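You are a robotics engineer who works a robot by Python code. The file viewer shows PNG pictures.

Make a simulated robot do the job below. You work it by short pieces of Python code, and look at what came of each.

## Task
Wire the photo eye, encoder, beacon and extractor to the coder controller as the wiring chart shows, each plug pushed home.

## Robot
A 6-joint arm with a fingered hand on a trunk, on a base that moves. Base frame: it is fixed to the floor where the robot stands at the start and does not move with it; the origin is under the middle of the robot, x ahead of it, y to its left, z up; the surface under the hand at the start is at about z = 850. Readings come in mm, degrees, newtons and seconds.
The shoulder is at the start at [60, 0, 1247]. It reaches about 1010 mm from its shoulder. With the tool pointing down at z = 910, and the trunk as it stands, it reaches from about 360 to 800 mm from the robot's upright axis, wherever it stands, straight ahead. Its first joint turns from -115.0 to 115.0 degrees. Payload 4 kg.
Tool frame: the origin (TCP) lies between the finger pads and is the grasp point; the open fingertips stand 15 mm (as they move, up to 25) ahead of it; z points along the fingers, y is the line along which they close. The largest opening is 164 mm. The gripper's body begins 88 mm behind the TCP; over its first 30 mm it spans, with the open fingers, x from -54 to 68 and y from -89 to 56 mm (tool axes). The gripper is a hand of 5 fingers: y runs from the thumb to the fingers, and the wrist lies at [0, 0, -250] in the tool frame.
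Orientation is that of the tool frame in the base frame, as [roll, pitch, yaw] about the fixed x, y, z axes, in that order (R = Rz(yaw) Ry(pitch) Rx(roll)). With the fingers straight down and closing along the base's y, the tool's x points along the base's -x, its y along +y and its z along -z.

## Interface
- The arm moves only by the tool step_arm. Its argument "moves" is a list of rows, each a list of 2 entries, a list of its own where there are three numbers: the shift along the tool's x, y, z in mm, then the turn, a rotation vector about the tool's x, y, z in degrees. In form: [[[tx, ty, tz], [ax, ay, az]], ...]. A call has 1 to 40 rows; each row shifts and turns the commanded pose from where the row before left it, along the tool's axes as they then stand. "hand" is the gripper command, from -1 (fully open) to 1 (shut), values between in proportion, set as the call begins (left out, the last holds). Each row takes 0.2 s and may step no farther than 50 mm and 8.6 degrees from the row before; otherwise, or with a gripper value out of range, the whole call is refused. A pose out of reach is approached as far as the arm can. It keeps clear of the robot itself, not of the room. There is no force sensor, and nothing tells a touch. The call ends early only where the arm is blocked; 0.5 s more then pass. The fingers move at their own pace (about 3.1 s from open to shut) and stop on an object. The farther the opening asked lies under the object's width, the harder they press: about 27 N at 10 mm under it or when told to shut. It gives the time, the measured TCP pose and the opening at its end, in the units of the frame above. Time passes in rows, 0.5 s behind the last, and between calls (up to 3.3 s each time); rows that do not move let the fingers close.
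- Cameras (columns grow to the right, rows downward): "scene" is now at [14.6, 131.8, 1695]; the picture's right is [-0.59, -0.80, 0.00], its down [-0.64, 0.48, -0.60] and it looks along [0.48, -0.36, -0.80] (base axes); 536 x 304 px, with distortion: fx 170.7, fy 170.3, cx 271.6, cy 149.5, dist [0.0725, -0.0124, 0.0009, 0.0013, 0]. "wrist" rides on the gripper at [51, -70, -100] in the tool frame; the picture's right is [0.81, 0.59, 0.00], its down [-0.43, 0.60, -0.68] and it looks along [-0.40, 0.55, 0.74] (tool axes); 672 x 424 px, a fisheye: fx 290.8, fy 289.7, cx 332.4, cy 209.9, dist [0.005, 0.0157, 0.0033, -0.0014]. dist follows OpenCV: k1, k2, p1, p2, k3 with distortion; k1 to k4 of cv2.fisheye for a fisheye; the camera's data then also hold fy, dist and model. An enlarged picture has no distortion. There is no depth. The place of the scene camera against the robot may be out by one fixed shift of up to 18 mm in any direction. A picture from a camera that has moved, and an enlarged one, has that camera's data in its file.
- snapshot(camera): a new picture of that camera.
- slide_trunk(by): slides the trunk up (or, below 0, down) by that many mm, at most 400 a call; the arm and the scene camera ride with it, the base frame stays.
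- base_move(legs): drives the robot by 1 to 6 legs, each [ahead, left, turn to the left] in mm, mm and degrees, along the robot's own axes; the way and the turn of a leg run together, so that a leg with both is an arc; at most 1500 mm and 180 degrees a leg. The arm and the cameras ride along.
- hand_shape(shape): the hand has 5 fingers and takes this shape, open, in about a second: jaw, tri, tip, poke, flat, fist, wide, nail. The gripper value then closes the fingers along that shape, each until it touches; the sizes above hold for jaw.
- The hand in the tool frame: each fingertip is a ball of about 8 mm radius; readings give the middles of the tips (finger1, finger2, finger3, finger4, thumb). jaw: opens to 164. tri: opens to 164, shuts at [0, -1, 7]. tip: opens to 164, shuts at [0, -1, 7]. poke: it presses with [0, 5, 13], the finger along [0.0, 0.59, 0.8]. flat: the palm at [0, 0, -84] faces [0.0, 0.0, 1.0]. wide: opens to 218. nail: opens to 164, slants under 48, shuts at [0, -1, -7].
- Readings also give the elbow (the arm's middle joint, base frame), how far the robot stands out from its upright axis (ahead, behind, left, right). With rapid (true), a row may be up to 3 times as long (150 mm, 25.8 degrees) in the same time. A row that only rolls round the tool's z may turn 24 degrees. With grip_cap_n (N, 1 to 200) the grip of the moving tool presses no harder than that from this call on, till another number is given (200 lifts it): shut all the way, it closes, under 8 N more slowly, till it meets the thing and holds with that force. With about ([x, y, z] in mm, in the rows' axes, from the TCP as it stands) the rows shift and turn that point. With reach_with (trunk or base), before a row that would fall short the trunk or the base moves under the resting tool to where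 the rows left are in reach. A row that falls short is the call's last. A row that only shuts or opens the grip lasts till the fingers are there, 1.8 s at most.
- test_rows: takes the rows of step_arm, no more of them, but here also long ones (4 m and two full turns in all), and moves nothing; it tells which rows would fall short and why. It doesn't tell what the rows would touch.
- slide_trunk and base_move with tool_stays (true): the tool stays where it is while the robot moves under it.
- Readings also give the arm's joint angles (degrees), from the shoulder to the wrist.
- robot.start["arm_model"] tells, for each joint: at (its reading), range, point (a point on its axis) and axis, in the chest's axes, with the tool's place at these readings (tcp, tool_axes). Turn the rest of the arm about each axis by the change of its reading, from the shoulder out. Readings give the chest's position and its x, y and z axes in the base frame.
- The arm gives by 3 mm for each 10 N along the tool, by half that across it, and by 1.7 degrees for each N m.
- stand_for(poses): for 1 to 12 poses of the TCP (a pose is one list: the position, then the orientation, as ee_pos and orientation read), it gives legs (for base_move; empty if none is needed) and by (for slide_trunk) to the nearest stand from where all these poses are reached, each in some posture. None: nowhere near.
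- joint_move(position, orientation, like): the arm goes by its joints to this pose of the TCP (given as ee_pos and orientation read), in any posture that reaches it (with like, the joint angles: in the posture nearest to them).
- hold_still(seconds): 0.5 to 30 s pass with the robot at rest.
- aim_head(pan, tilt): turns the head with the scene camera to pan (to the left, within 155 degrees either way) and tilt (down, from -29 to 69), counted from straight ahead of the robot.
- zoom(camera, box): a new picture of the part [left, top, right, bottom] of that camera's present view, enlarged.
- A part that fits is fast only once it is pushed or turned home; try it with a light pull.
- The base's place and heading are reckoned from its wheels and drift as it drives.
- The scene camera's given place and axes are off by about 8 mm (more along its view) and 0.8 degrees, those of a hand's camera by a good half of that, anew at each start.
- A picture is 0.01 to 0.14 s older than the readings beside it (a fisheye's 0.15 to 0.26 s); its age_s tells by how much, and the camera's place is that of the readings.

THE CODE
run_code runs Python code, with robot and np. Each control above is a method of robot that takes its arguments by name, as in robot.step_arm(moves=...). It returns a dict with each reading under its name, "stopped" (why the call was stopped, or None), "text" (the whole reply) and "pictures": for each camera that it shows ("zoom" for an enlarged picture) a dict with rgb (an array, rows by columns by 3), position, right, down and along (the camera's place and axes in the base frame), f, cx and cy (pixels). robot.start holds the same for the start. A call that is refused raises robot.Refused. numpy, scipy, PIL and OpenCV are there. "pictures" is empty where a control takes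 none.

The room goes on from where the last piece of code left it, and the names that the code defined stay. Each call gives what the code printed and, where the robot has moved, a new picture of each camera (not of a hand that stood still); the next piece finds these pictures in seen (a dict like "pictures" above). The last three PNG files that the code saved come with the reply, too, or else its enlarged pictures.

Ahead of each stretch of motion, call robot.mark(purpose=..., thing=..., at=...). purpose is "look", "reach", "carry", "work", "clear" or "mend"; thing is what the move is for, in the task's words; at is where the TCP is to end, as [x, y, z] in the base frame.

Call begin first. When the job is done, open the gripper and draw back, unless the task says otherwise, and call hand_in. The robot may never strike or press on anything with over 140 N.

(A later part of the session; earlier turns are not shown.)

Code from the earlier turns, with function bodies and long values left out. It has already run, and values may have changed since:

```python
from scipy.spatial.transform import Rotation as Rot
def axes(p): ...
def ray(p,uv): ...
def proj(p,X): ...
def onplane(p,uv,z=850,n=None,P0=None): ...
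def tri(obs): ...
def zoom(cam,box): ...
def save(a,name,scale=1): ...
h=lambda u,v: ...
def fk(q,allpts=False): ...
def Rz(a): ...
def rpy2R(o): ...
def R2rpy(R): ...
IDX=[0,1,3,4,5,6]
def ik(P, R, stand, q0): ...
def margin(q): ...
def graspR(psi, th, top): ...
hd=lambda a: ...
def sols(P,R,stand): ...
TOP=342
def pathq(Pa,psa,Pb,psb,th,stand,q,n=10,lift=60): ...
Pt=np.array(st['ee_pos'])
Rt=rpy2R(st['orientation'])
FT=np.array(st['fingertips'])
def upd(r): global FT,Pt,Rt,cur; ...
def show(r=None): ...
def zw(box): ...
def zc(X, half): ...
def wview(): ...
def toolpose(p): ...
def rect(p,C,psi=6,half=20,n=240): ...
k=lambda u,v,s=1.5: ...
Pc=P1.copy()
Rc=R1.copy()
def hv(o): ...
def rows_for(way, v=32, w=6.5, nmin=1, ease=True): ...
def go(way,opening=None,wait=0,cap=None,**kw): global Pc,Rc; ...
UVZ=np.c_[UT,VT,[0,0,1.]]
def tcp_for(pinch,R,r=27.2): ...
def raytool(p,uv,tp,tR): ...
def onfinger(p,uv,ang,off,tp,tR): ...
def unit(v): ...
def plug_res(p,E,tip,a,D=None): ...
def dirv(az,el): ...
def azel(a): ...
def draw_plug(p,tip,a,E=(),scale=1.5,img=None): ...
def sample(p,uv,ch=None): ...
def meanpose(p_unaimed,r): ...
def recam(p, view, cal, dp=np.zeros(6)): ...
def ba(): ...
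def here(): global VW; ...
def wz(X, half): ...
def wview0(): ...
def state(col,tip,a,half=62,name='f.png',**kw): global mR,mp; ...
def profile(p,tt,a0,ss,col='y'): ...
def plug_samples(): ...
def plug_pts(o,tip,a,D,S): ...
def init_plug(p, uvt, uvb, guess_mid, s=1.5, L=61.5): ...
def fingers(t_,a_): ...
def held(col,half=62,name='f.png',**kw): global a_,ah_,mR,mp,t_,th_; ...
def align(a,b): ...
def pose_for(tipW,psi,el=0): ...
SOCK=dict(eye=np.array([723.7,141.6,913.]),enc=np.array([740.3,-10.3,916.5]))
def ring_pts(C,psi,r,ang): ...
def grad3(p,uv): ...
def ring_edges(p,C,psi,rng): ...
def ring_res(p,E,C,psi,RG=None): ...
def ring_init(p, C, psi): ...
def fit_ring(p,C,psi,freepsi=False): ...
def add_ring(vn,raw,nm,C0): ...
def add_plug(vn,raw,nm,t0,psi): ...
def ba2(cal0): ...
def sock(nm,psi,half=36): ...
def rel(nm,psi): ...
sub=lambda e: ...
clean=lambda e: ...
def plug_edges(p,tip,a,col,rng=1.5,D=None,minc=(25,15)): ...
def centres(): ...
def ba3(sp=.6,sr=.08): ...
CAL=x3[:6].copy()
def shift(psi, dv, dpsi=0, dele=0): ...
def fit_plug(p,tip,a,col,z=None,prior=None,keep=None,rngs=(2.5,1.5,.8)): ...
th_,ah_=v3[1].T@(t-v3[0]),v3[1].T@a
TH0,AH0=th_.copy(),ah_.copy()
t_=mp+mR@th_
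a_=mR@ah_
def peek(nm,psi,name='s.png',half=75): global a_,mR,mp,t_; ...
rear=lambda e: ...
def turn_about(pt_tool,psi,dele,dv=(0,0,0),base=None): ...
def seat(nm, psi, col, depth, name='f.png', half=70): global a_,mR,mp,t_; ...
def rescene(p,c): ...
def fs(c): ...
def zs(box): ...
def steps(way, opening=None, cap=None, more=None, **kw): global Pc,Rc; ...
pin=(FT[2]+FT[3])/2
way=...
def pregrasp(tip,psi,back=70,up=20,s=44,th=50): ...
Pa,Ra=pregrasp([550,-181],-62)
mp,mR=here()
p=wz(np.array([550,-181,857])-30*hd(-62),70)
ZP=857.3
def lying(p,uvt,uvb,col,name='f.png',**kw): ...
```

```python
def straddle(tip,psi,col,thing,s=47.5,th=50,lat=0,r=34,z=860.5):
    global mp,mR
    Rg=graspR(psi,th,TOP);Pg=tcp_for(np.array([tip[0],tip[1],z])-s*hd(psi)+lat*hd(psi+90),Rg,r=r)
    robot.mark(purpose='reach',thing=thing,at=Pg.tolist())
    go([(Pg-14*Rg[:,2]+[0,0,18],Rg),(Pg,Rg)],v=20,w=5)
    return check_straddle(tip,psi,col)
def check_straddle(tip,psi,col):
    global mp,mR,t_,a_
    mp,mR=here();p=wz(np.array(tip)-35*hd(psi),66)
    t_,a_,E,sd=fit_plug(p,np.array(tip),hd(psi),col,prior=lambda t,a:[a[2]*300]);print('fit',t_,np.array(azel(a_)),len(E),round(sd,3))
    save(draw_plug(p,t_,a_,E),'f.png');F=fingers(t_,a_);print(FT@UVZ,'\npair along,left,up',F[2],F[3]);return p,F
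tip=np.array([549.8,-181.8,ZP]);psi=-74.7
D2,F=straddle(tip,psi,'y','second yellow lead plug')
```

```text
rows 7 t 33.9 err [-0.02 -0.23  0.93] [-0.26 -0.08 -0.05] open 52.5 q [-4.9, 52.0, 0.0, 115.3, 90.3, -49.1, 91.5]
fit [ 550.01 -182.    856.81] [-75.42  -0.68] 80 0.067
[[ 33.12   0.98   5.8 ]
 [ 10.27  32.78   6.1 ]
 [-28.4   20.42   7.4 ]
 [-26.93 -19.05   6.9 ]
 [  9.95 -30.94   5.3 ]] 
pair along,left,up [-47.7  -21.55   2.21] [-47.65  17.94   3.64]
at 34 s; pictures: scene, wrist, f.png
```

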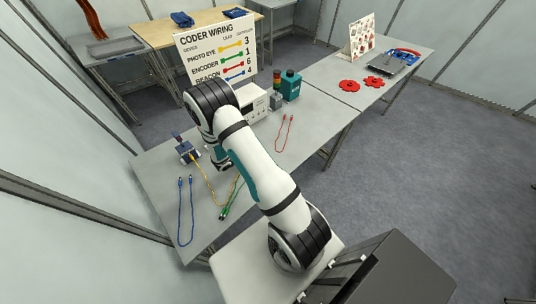

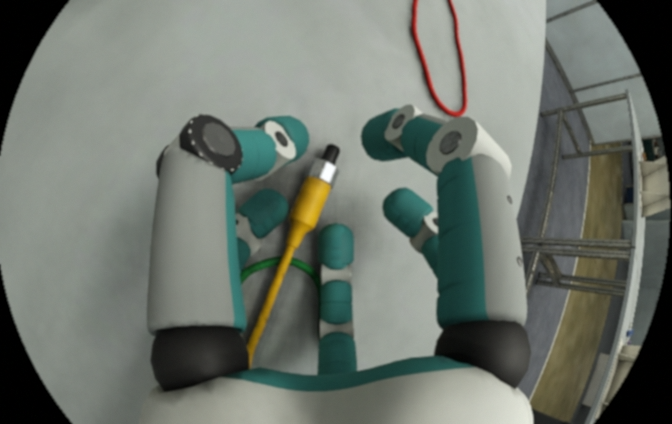

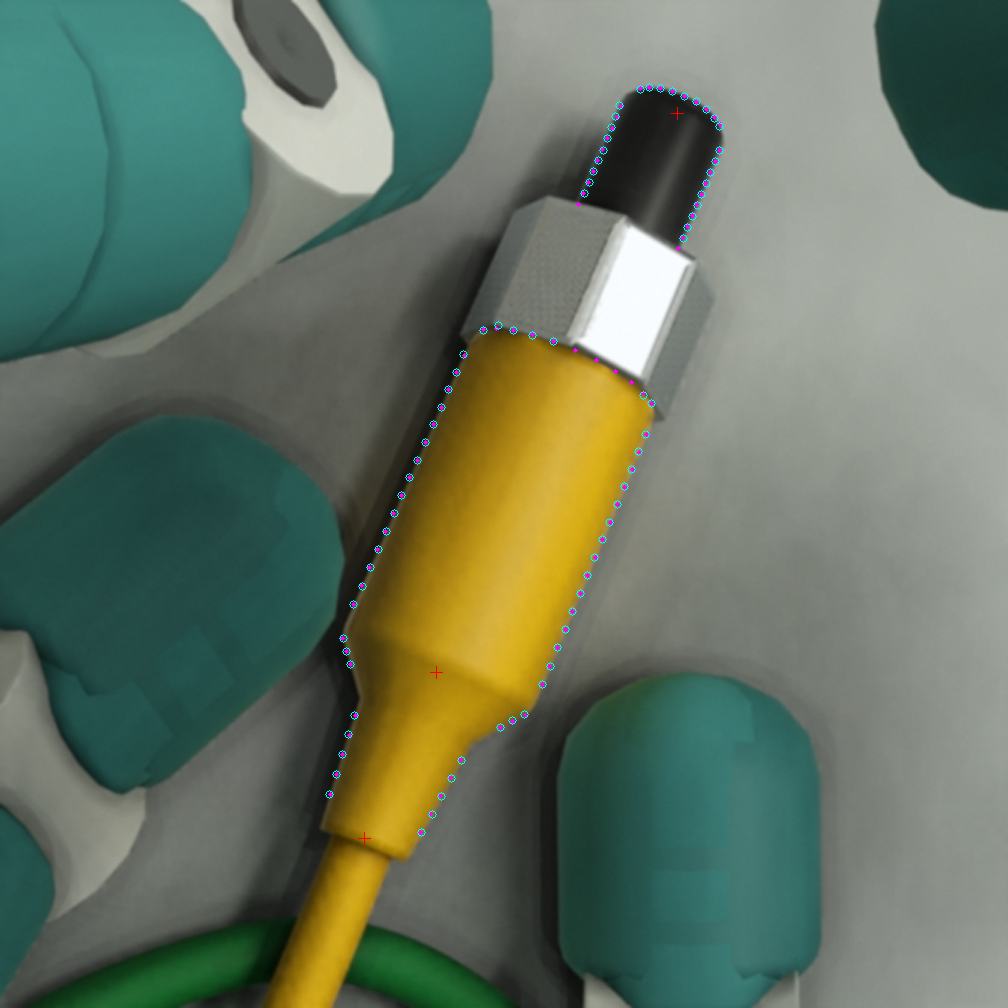

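```python
def pinch(F,psi,col,thing,s=47.2,down=3.8,opening=0):
    global th_,ah_
    m=(F[2]+F[3])/2;dv=hd(psi)*(-m[0]-s)-hd(psi+90)*m[1]*.85+np.array([0,0,-m[2]-down])
    robot.mark(purpose='reach',thing=thing,at=(Pc+dv).tolist());print(dv)
    go([(Pc+dv,Rc)],opening=opening,wait=4)
    th_,ah_=TH0.copy(),AH0.copy();th_+=ah_*1.5
    return held(col,half=66)
G5=pinch(F,psi,'y','second yellow lead plug')
```

```text
[ 1.61 -0.05 -6.72]
rows 5 t 35.4 err [1.08 0.12 0.65] [-0.    0.15  0.06] open 22.1 q [-4.8, 53.1, 0.0, 114.3, 90.2, -48.8, 91.4]
tip [ 554.53 -182.77  869.96] azel [-76.07   2.35] 17 0.079 | in hand [16.35 -2.1  34.14] [0.67 0.03 0.74]
[[-19.72  -2.5   18.74]
 [-26.9  -18.98  10.72]
 [-44.23 -18.45  -7.06]
 [-44.51  11.11  -8.93]
 [-28.16  14.1    9.36]]
at 36 s; pictures: scene, wrist, f.png
```

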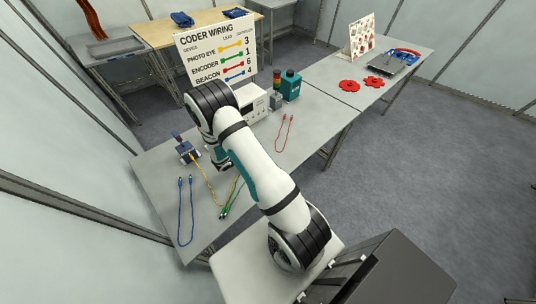

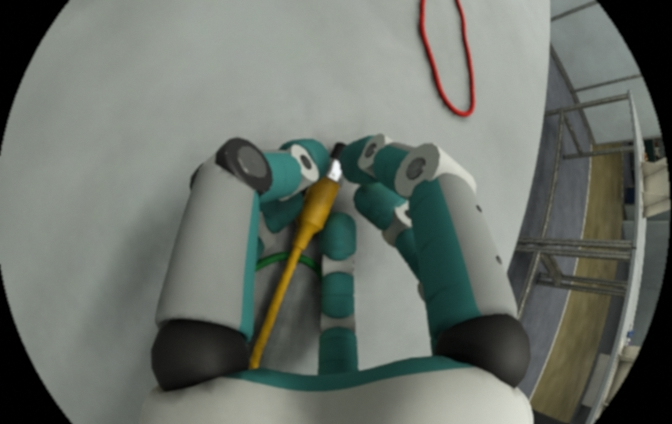

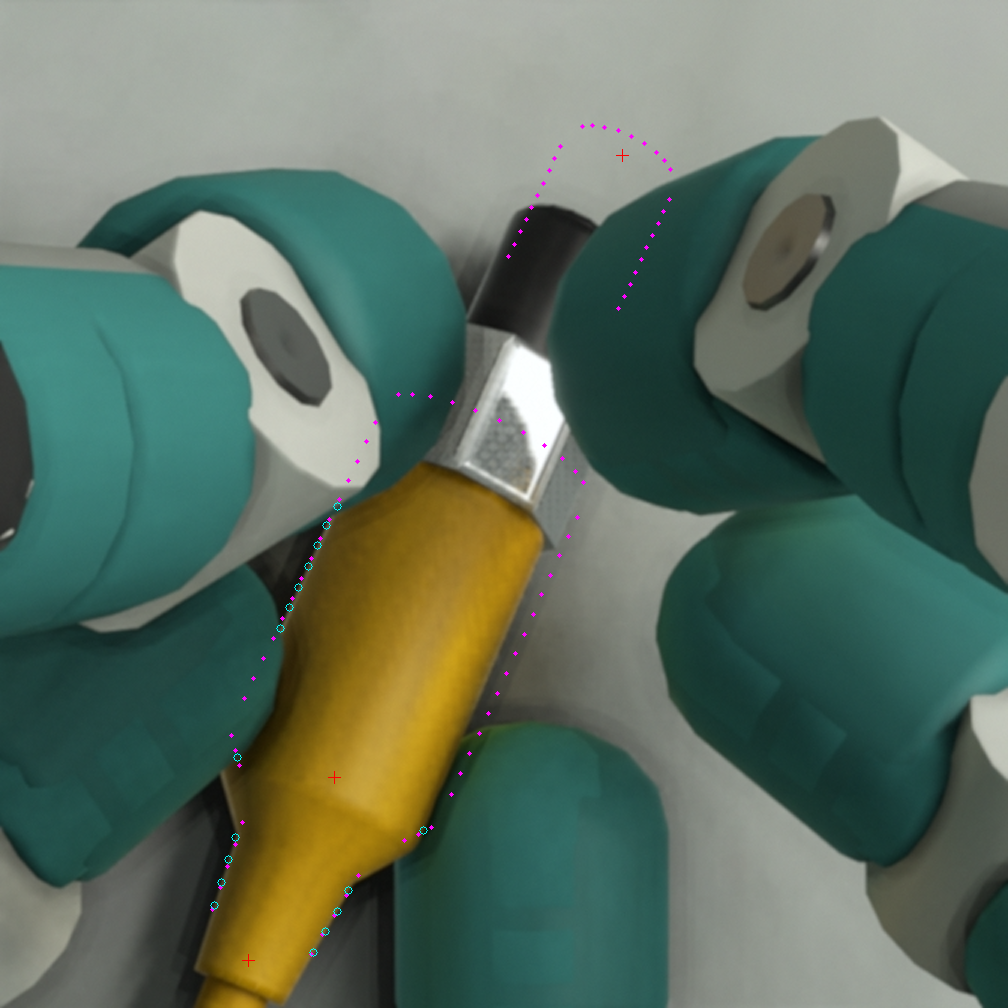

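```python
print(FT@UVZ)
mp,mR=here();p=wz(tip-30*hd(psi),66);save(p,'s.png',1.5)
s_=robot.snapshot(camera='wrist');print(s_['text'])
```

```text
[[ 16.85  -0.1    6.9 ]
 [  5.78  16.18   6.7 ]
 [-19.02  15.17   5.9 ]
 [-20.03 -14.39   7.5 ]
 [  4.55 -16.92   7.3 ]]
taken
at 36 s; pictures: s.png
```

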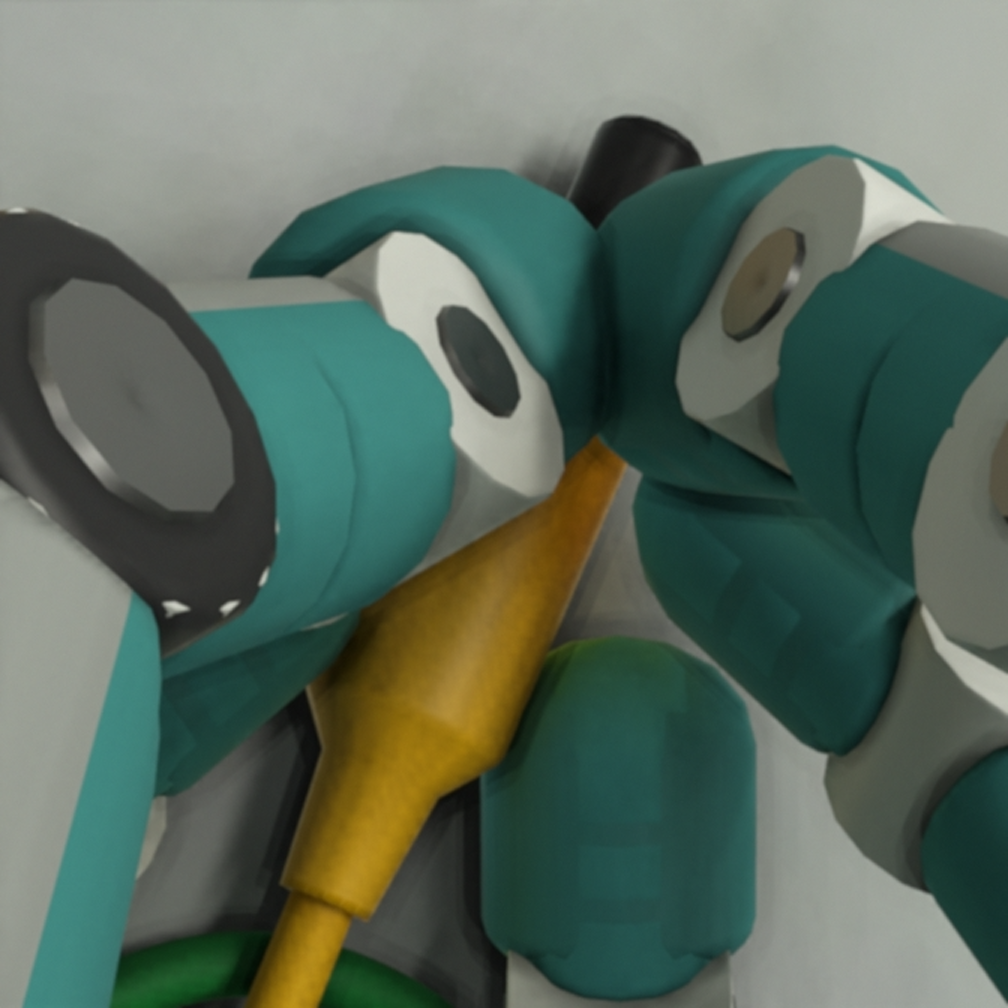

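```python
P2=Pc+np.array([6,-8,45])
robot.mark(purpose='carry',thing='yellow lead plug to controller socket 3',at=P2.tolist())
r=go([(P2,Rc)],v=12)
mp,mR=here();p=wz(mp+mR@TH0-30*mR@AH0,66);save(p,'s.png',1.5);print(FT@UVZ)
```

```text
rows 6 t 37.7 err [-0.12  0.82 -0.55] [-0.21  0.12  0.23] open 0.9 q [-3.6, 46.5, 0.0, 116.7, 92.8, -48.7, 85.9]
[[ -2.14   9.82   5.9 ]
 [ -9.76  -2.33   3.4 ]
 [-16.69   5.09   2.2 ]
 [ -7.26 -10.67   0.8 ]
 [  1.21  -2.44   4.2 ]]
at 38 s; pictures: scene, wrist, s.png
```

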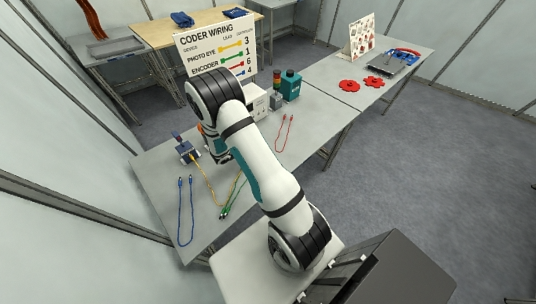

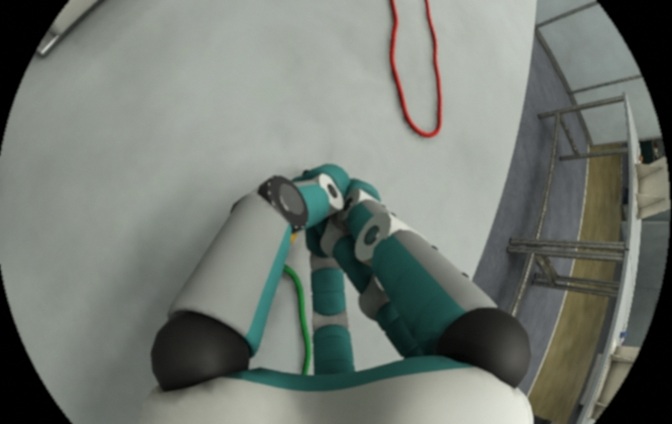

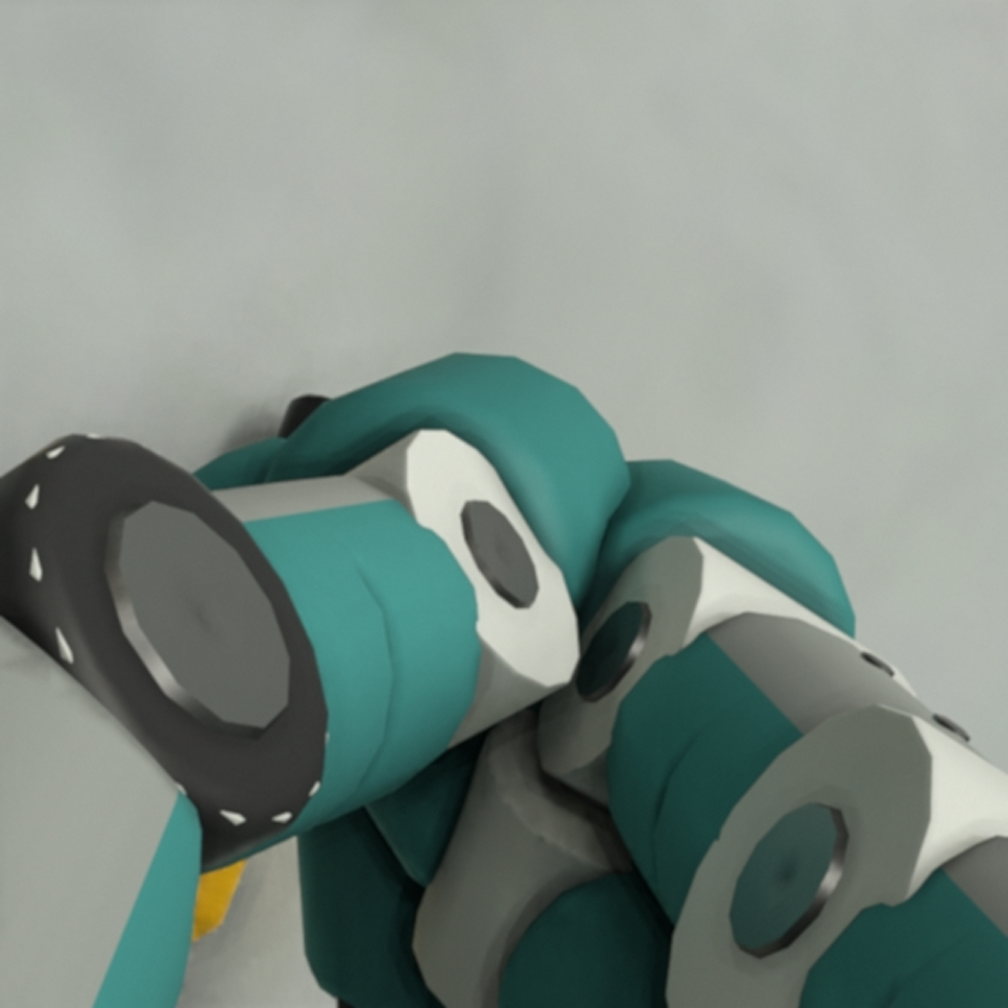

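```python
P2=Pc+np.array([-4,3,-18])
robot.mark(purpose='mend',thing='second yellow lead plug',at=P2.tolist())
r=go([(P2,Rc)],opening=52,nmin=6)
mp,mR=here();p=wz(tip-30*hd(psi),70);save(p,'s.png',1.5);print(FT@UVZ)
```

```text
rows 6 t 39.0 err [ 0.88 -1.28  0.35] [-0.12  0.11  0.03] open 50.3 q [-4.0, 48.9, 0.0, 116.3, 91.4, -48.8, 88.5]
[[ 33.15   0.57   6.3 ]
 [ 10.26  31.2    7.3 ]
 [-26.7   19.71   6.9 ]
 [-27.47 -19.02   5.5 ]
 [ 10.6  -32.31   7.4 ]]
at 39 s; pictures: scene, wrist, s.png
```

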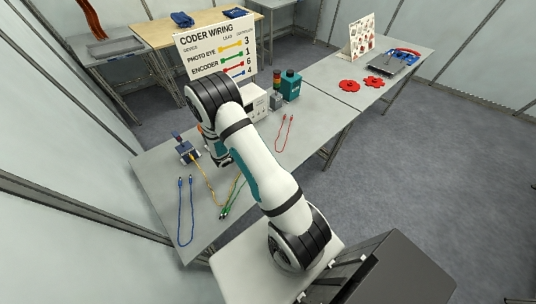

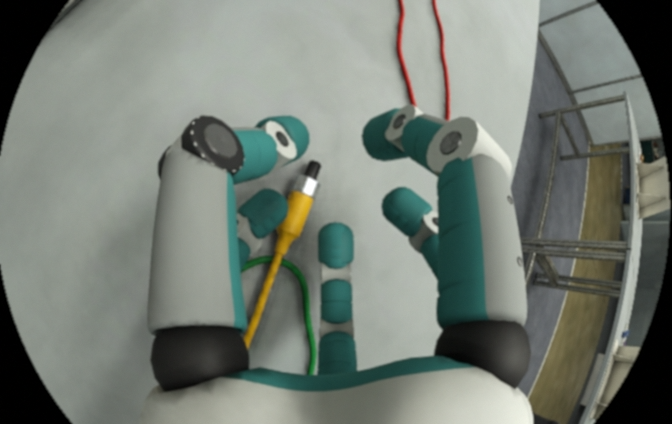

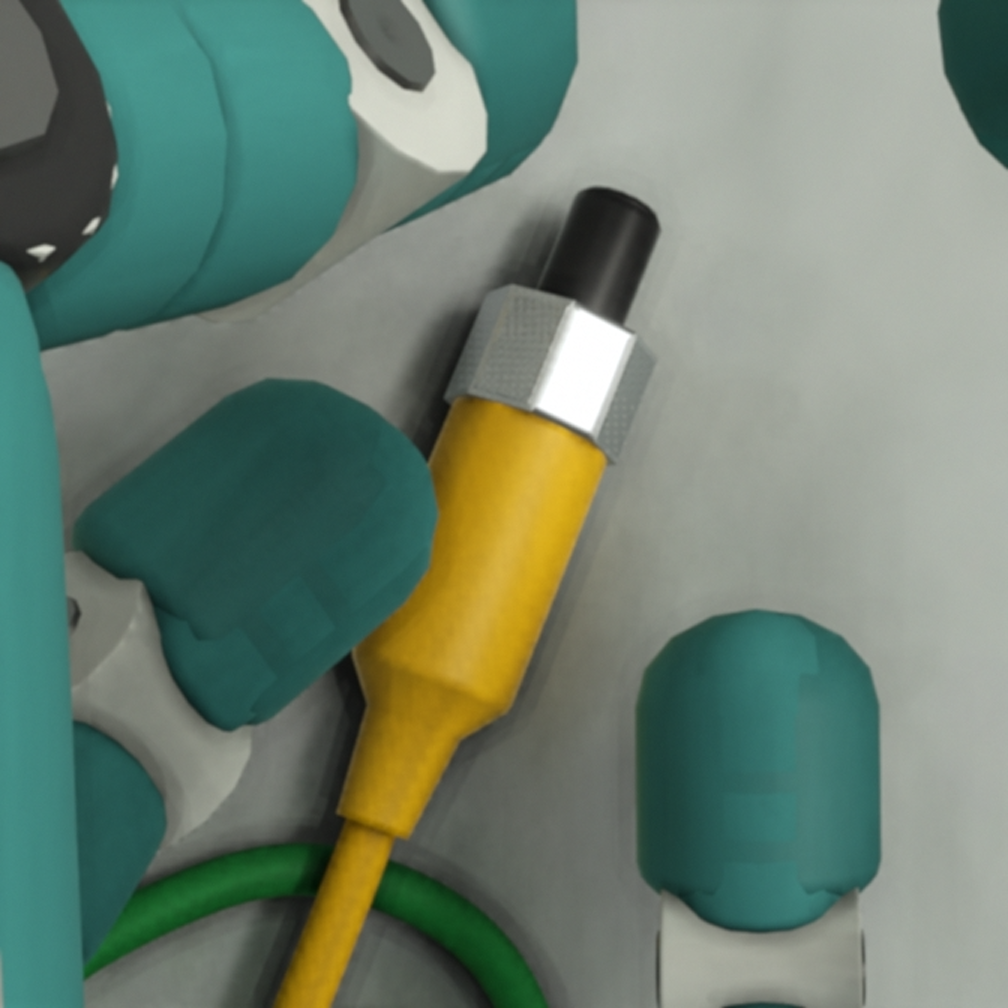

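```python
tip,psi=lying(p,(615,210),(376,828),'y')
Rg=graspR(psi,50,TOP);Pg=tcp_for(np.array([tip[0],tip[1],859.5])-46.5*hd(psi),Rg,r=34)
robot.mark(purpose='mend',thing='second yellow lead plug',at=Pg.tolist())
go([(Pg,Rg)],v=10)
D2,F=check_straddle(tip,psi,'y')
```

```text
clicks [ 552.54 -180.28  857.3 ] -72.36002872887767 60.53409056838278
fit [ 551.74 -182.46  854.36] [-73.58  -0.94] 70 0.073
rows 5 t 40.4 err [-0.58 -0.23  0.03] [-0.22  0.12  0.01] open 50.3 q [-4.7, 52.2, 0.0, 115.3, 89.2, -48.8, 91.4]
fit [ 551.46 -181.4   856.85] [-73.43  -0.89] 81 0.069
[[ 33.15   0.57   6.3 ]
 [ 10.26  31.2    7.3 ]
 [-26.7   19.71   6.9 ]
 [-27.47 -19.02   5.5 ]
 [ 10.6  -32.31   7.4 ]] 
pair along,left,up [-45.65 -20.13   1.99] [-47.15  18.6    2.1 ]
at 40 s; pictures: scene, wrist, f.png
```

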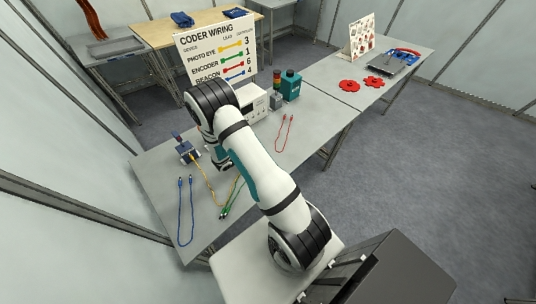

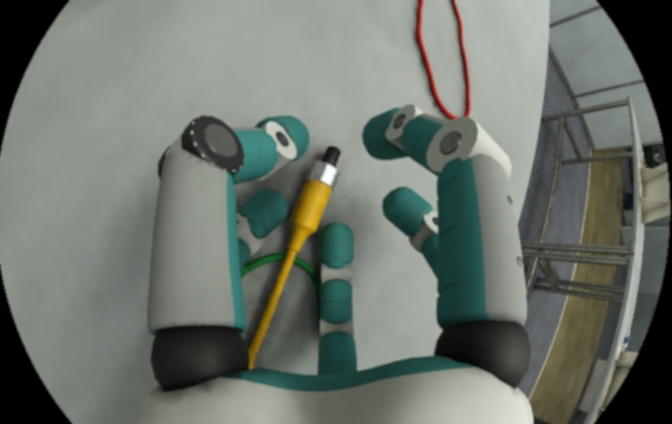

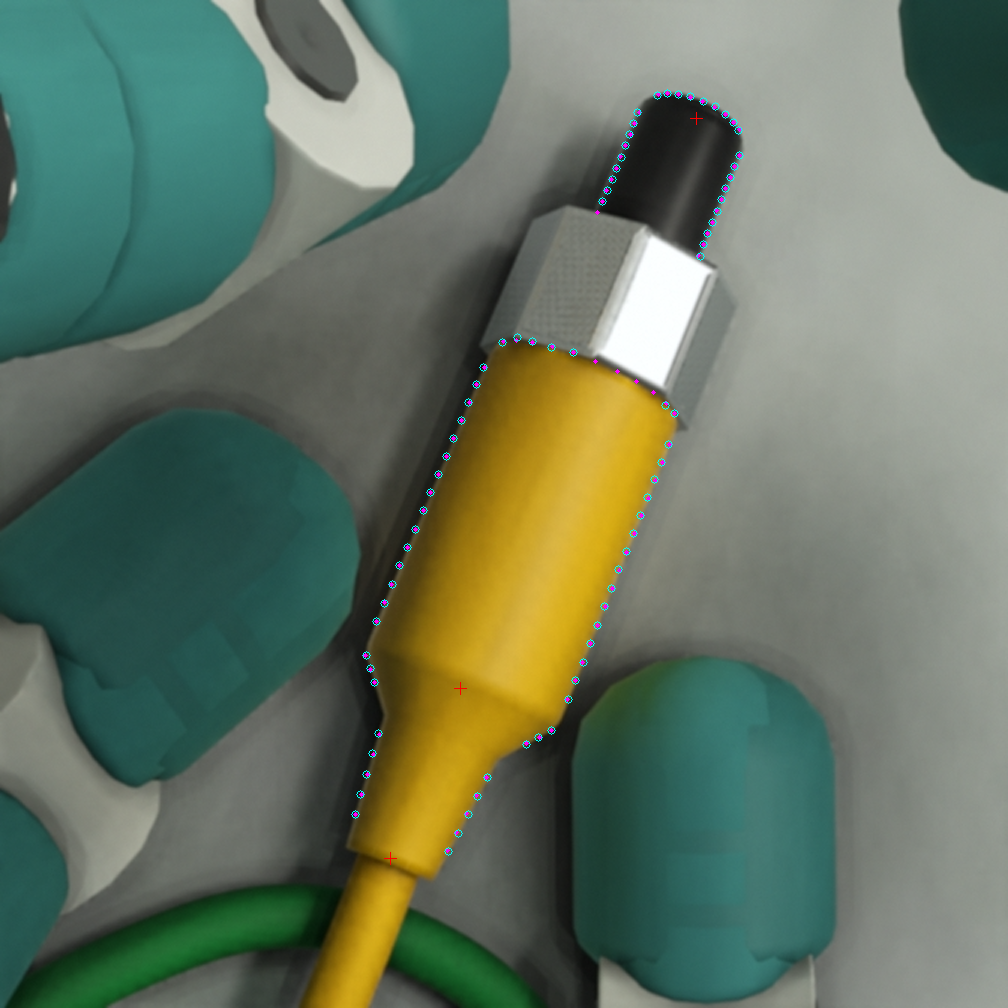

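```python
def pinch(F,psi,col,thing,s=46.0,down=3.0,opening=26,purpose='reach'):
    global th_,ah_,mp,mR
    m=(F[2]+F[3])/2;dv=hd(psi)*(-m[0]-s)-hd(psi+90)*m[1]*.85+np.array([0,0,-m[2]-down])
    robot.mark(purpose=purpose,thing=thing,at=(Pc+dv).tolist());print(dv)
    go([(Pc+dv,Rc)],opening=opening,wait=3)
    th_,ah_=TH0.copy(),AH0.copy()
    mp,mR=here();p=wz(mp+mR@TH0-30*mR@AH0,66);save(p,'s.png',1.5);print(FT@UVZ);return p
G5=pinch(F,psi,'y','second yellow lead plug',purpose='mend')
```

```text
[ 0.74 -0.2  -5.05]
rows 4 t 41.7 err [0.59 0.07 0.28] [-0.22  0.12  0.01] open 28.7 q [-4.5, 52.9, 0.0, 114.8, 88.9, -48.7, 91.7]
[[  9.57  -1.62   0.6 ]
 [  2.98   9.59   0.  ]
 [ -9.23  13.51   3.2 ]
 [ -9.15 -13.59   2.7 ]
 [  4.15 -11.8    1.2 ]]
at 42 s; pictures: scene, wrist, s.png
```

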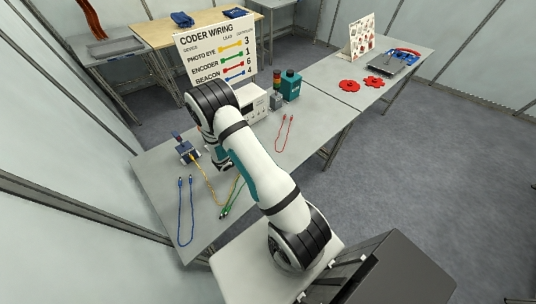

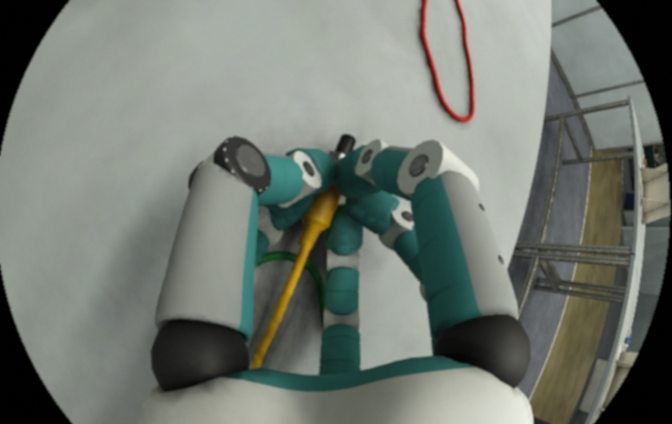

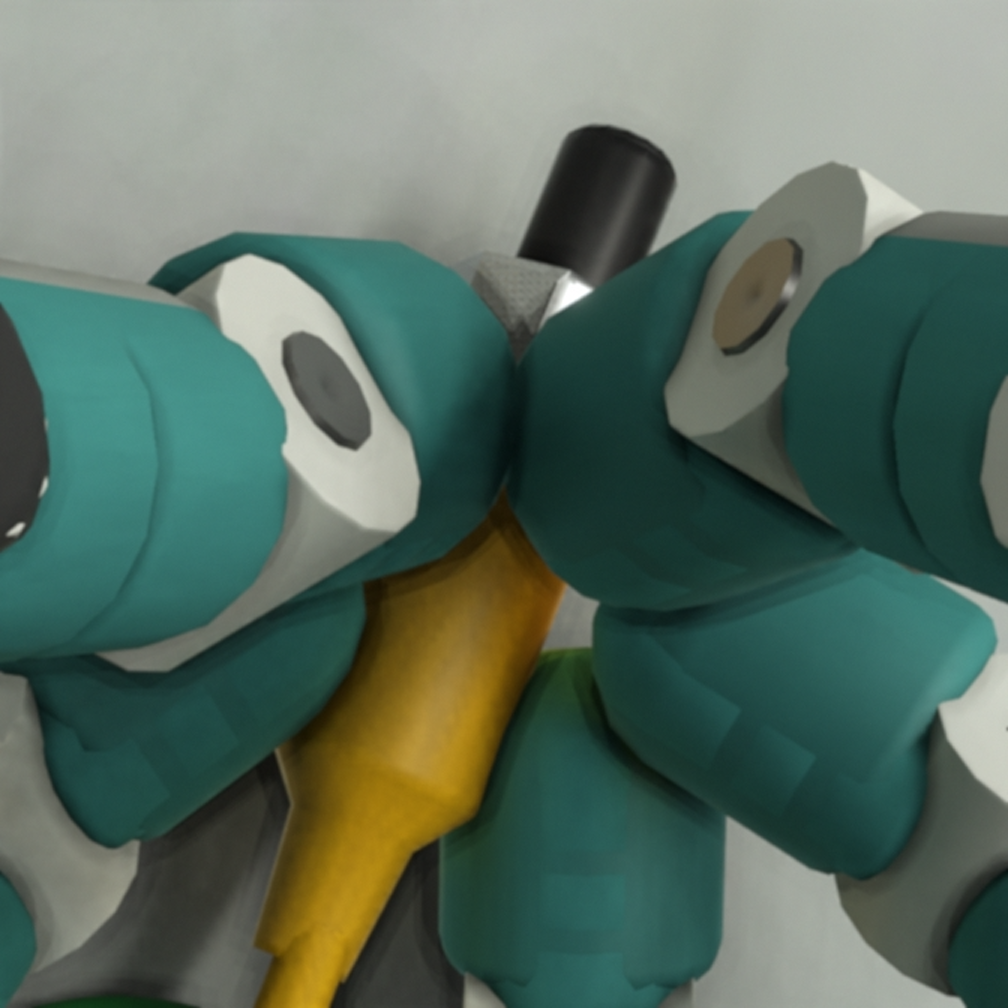

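```python
PS=6.9
for i in range(1,7): SOCK['c%d'%i]=np.array([757.8,-162.7,918.3])+46*(i-1)*hd(PS-90)
SOCK['enc']=np.array([740.,-9.,917.8]);SOCK['bea']=np.array([803.5,-537,918.]);SOCK['ext']=np.array([823,-707,918.])
def stand_now(): c=cur['chest position'];return (c[0],c[1],c[2],np.degrees(np.arctan2(cur['chest axes'][0][1],cur['chest axes'][0][0])))
def qcheck(way,**kw):
    rows,PP,RR=rows_for(way,**kw);q=np.array(cur['joint angles']);Q=[]
    for P,R in zip(PP,RR):
        q,e=ik(P,R,stand_now(),q);Q.append(q)
        if e>1: print('no reach',P)
    Q=np.array(Q);print('q min',Q.min(0)[IDX].round(),'max',Q.max(0)[IDX].round(),'step',np.abs(np.diff(Q,axis=0)).max(0)[IDX].round());return Q
Pe,Re=pose_for(SOCK['c3']-25*hd(PS),PS,1.3)
way=[(Pc+[3,-3,30],Rc),(np.array([620,-215,950.]),graspR(-32,47,TOP)),(Pe,Re)]
Q=qcheck(way,v=30)
if Q[:,6].max()<168:
    robot.mark(purpose='carry',thing='yellow lead plug to controller socket 3',at=Pe.tolist())
    r=go(way,v=30)
    G6=held('y',half=66);Zs=sock('c3',PS);e=rel('c3',PS)
```

```text
q min [ -4.  40.  95. -83. -48.  88.] max [ 30.  52. 124.  90. -20. 163.] step [ 4.  3.  5. 21.  3. 15.]
rows 16 t 46.2 err [0.86 0.94 0.35] [-0.13  0.18 -0.21] open 28.0 q [29.6, 51.6, 0.0, 95.2, -83.2, -22.4, 163.1]
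tip [ 745.02 -256.67  920.11] azel [5.77 3.71] 43 0.107 | in hand [20.49 -0.08 31.42] [ 0.79 -0.01  0.61]
[[-26.1    0.51  18.15]
 [-31.83 -10.86  13.55]
 [-42.23 -12.67   3.64]
 [-42.07  13.95   3.04]
 [-29.5   14.14  12.37]]
socket c3 [ 768.62 -255.87  918.16] 129 0.59
tip - socket (along,left,up) [-23.52   2.04   1.95] axis [-1.13  3.71]
at 47 s; pictures: scene, wrist, f.png
```

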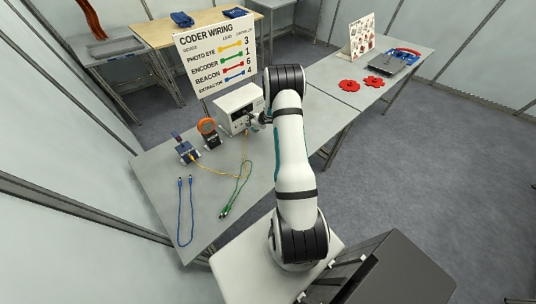

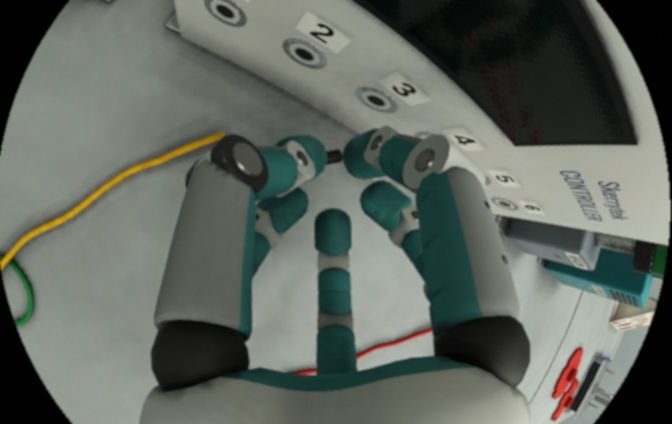

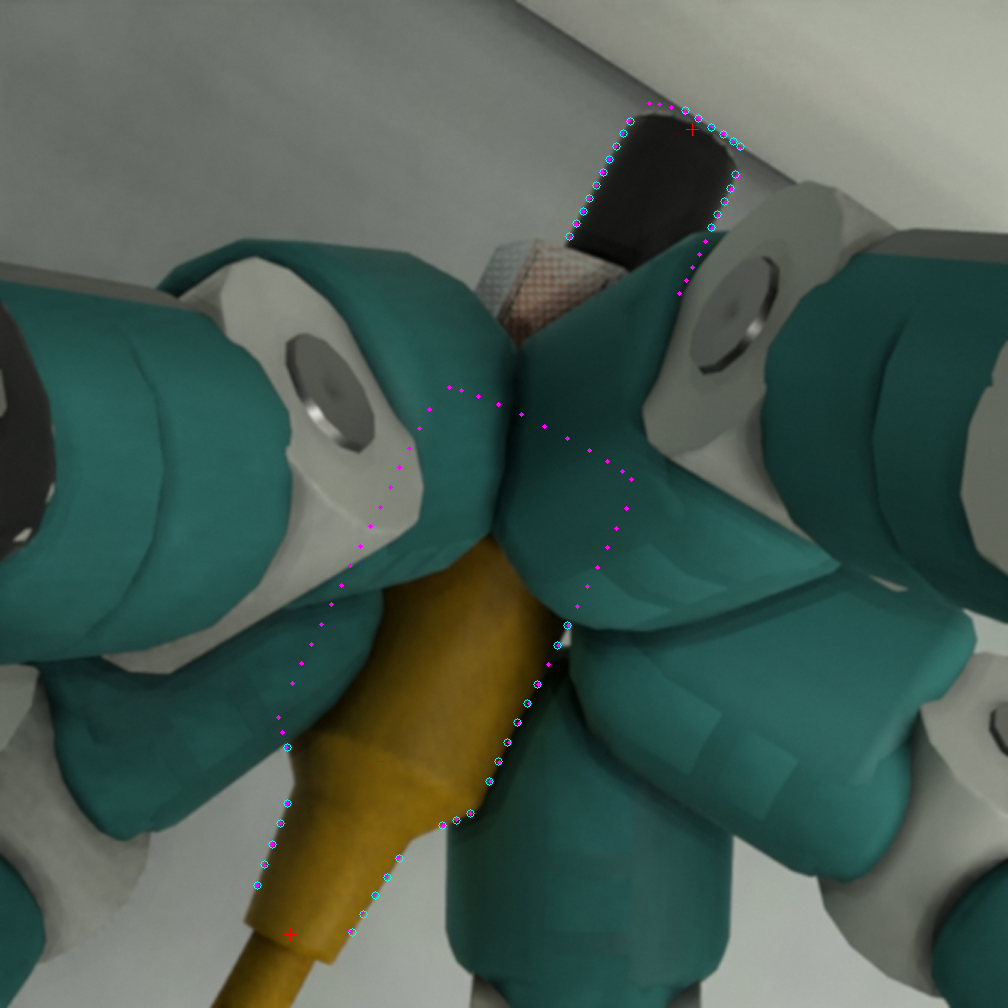

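```python
mp,mR=here();w=recam(seen['wrist'],VW,CAL)
X=onplane(w,(338,156),ZP);print(X,onplane(w,(222,135),852),onplane(w,(120,175),852))
p=wz(X,90);save(p,'s.png',1.5)
q=zs([205,100,285,190]);save(q,'s2.png',2)
```

```text
[ 747.89 -274.43  857.3 ] [ 714.78 -197.46  852.  ] [ 655.68 -150.89  852.  ]
at 47 s; pictures: s.png, s2.png
```

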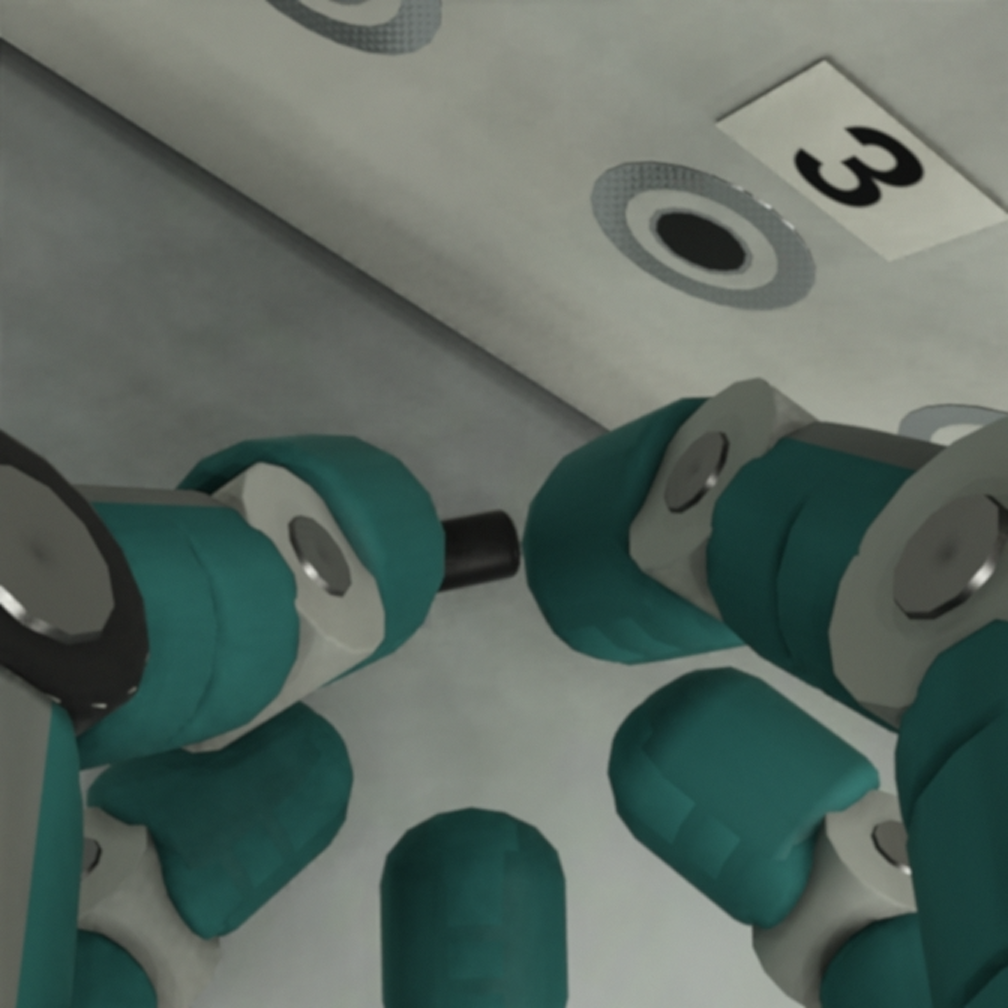

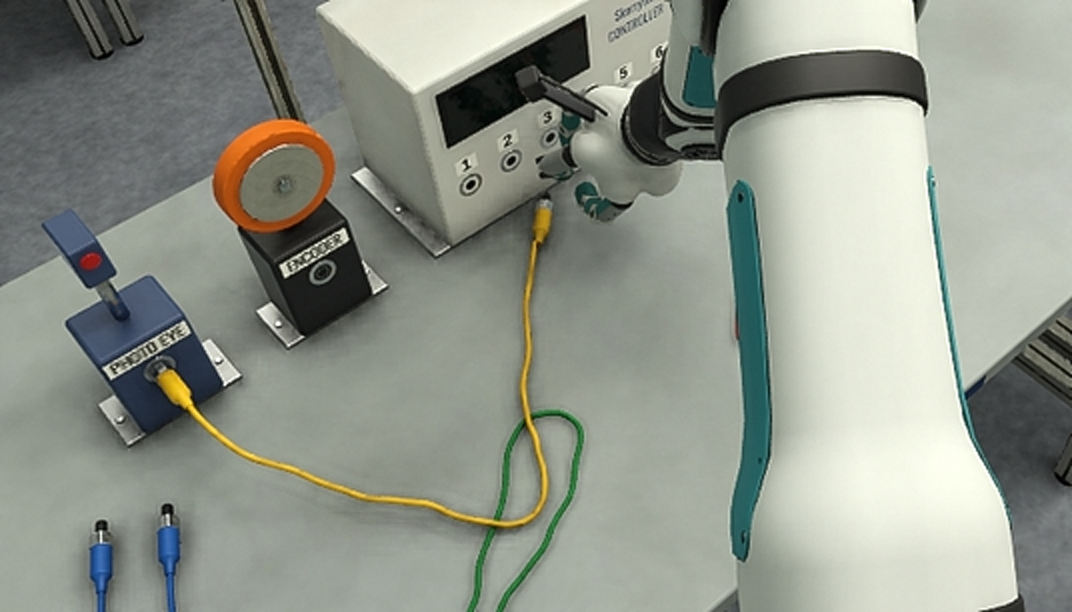

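```python
tipw=onplane(p,k(517,543),ZP);tl=onplane(q,h(537,243),ZP);print(tipw,onplane(p,k(445,555),ZP),tl,onplane(q,h(545,203),ZP),np.linalg.norm(tipw-tl),azel(unit(tipw-tl)))
cab=np.array([onplane(q,h(*u),853) for u in [(535,255),(531,275),(528,300),(528,340),(524,385)]]);print(cab)
def handpts(r):
    # (point in the tool frame, radius) of a coarse hand model at fingertip radius r
    pts=[]
    for ang in (342,54,126,198,270):
        a=hd(ang);dj=np.interp(r,[8,34,90],[26,46,84]);mj=np.interp(r,[8,34,90],[52,61,72])
        pts+=[(a*r+[0,0,7 if r>15 else 1],9.5),(a*dj+[0,0,-13],9.5),(a*mj+[0,0,-42],13),(a*44+[0,0,-89],14),(a*36+[0,0,-115],20)]
    pts.append((np.array([57,-78,-110.]),22));return pts
def gap(P,R,r,nm='c3'):
    g=[-( (P+R@x-SOCK[nm])@hd(PS))-rad for x,rad in handpts(r)];return round(min(g),1),int(np.argmin(g))
a0=unit(tipw-tl);Pm=tl-12*a0;Pm[2]=860
for ps in (-25,-32,-38):
    R=graspR(ps,50,TOP);print(ps,gap(tcp_for(Pm,R,34),R,34))
print('now',gap(Pc,Rc,34))
```

```text
[ 749.76 -276.75  857.3 ] [ 741.9 -268.3  857.3] [ 712.65 -198.01  857.3 ] [ 752.65 -231.36  857.3 ] 87.05072204644249 (np.float64(-64.76718191507723), np.float64(-7.482736311092415e-14))
[[ 704.34 -190.23  853.  ]
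 [ 685.38 -174.42  853.  ]
 [ 661.31 -156.71  853.  ]
 [ 621.92 -133.04  853.  ]
 [ 582.   -105.03  853.  ]]
-25 (np.float64(5.1), 20)
-32 (np.float64(3.6), 20)
-38 (np.float64(2.8), 20)
now (np.float64(21.3), 0)
at 47 s; pictures: none, as the robot has not moved
```

```python
q2=zs([232,118,260,142]);save(q2,'s2.png',2)
p2=wz(tipw,30);save(p2,'s.png',1.5)
print(p['f'],np.linalg.norm(tipw-p['position']))
for z in (857,870,880,890):
    a=onplane(p,k(517,543),z);b=onplane(q,h(537,243),z);c=onplane(q,h(545,203),z);print(z,a,b,c,np.linalg.norm(a-b))
```

```text
962.9 215.19269651770895
857 [ 749.85 -276.86  857.  ] [ 712.9  -198.12  857.  ] [ 752.92 -231.48  857.  ] 86.97777377169452
870 [ 745.81 -272.3   870.  ] [ 702.18 -193.21  870.  ] [ 741.57 -226.06  870.  ] 90.32662687767393
880 [ 742.7 -268.8  880. ] [ 693.93 -189.44  880.  ] [ 732.84 -221.88  880.  ] 93.14744430778471
890 [ 739.59 -265.3   890.  ] [ 685.69 -185.67  890.  ] [ 724.12 -217.71  890.  ] 96.16062515072133
at 47 s; pictures: s2.png, s.png
```

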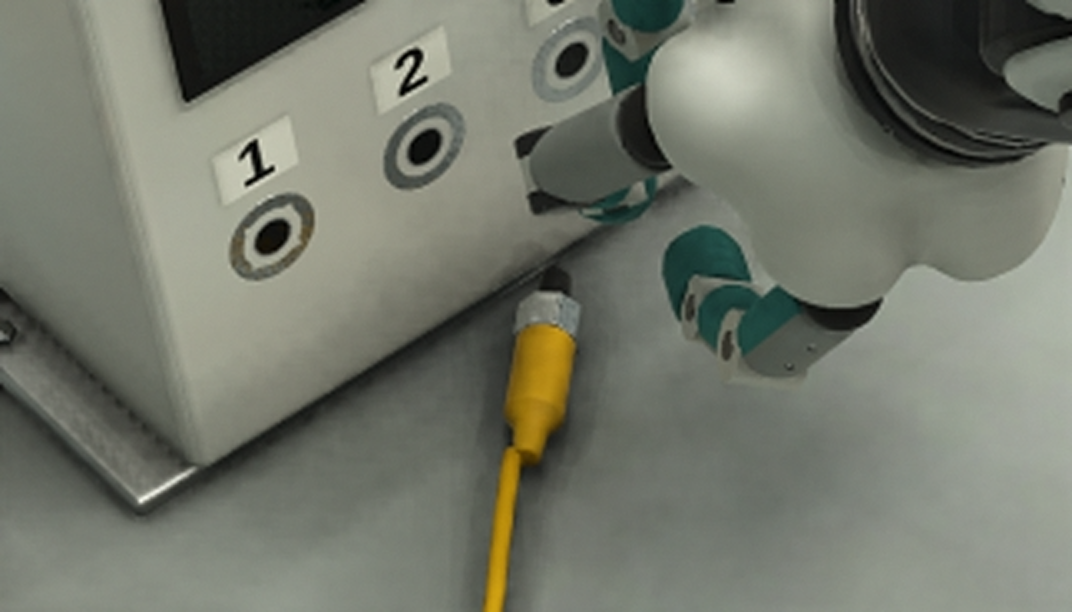

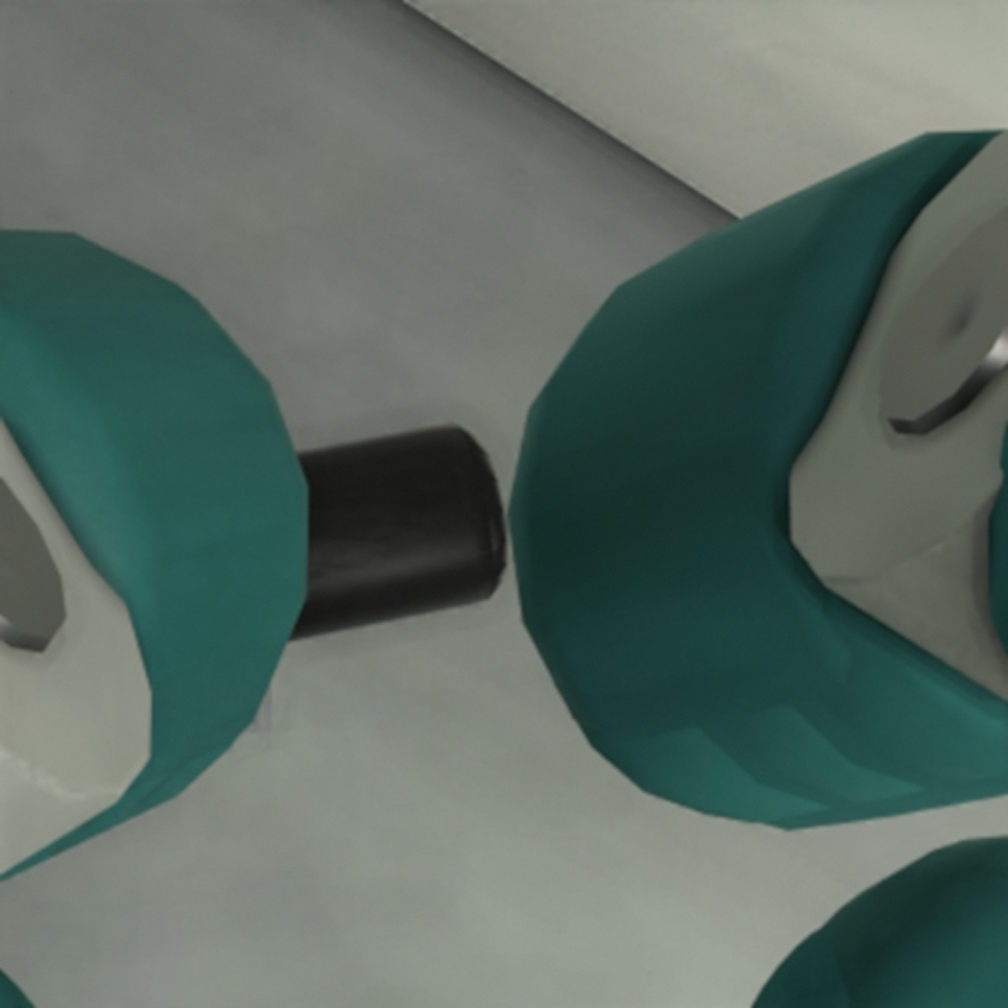

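```python
tg=onplane(q2,h(557,275),ZP);tl=onplane(q2,h(526,458),ZP);print(tg,tl,azel(unit(tg-tl)))
Pa,Ra=pregrasp(tg,-25,back=45,up=25,s=75);print(Pa,gap(Pa,Ra,34))
qcheck([(Pa,Ra)],v=20)
robot.mark(purpose='mend',thing='dropped yellow lead plug',at=Pa.tolist())
r=go([(Pa,Ra)],opening=52,v=20,w=6)
mp,mR=here();p=wz(tg-40*hd(-40),80);save(p,'s.png',1.5)
q=zs([205,100,285,190]);save(q,'s2.png',2)
```

```text
[ 760.08 -238.24  857.3 ] [ 710.17 -198.44  857.3 ] (np.float64(-38.57198548054903), np.float64(0.0))
[ 672.03 -197.18  940.5 ] (np.float64(52.0), 20)
q min [ 15.  45.  97. -76. -31. 101.] max [ 29.  51. 115.  15. -21. 157.] step [ 3.  2.  5. 23.  3. 16.]
rows 8 t 49.1 err [ 0.37  2.28 -1.  ] [-0.04  0.16  0.26] open 52.5 q [14.7, 45.2, 0.0, 114.9, 15.5, -30.5, 101.1]
at 49 s; pictures: scene, wrist, s.png, s2.png
```

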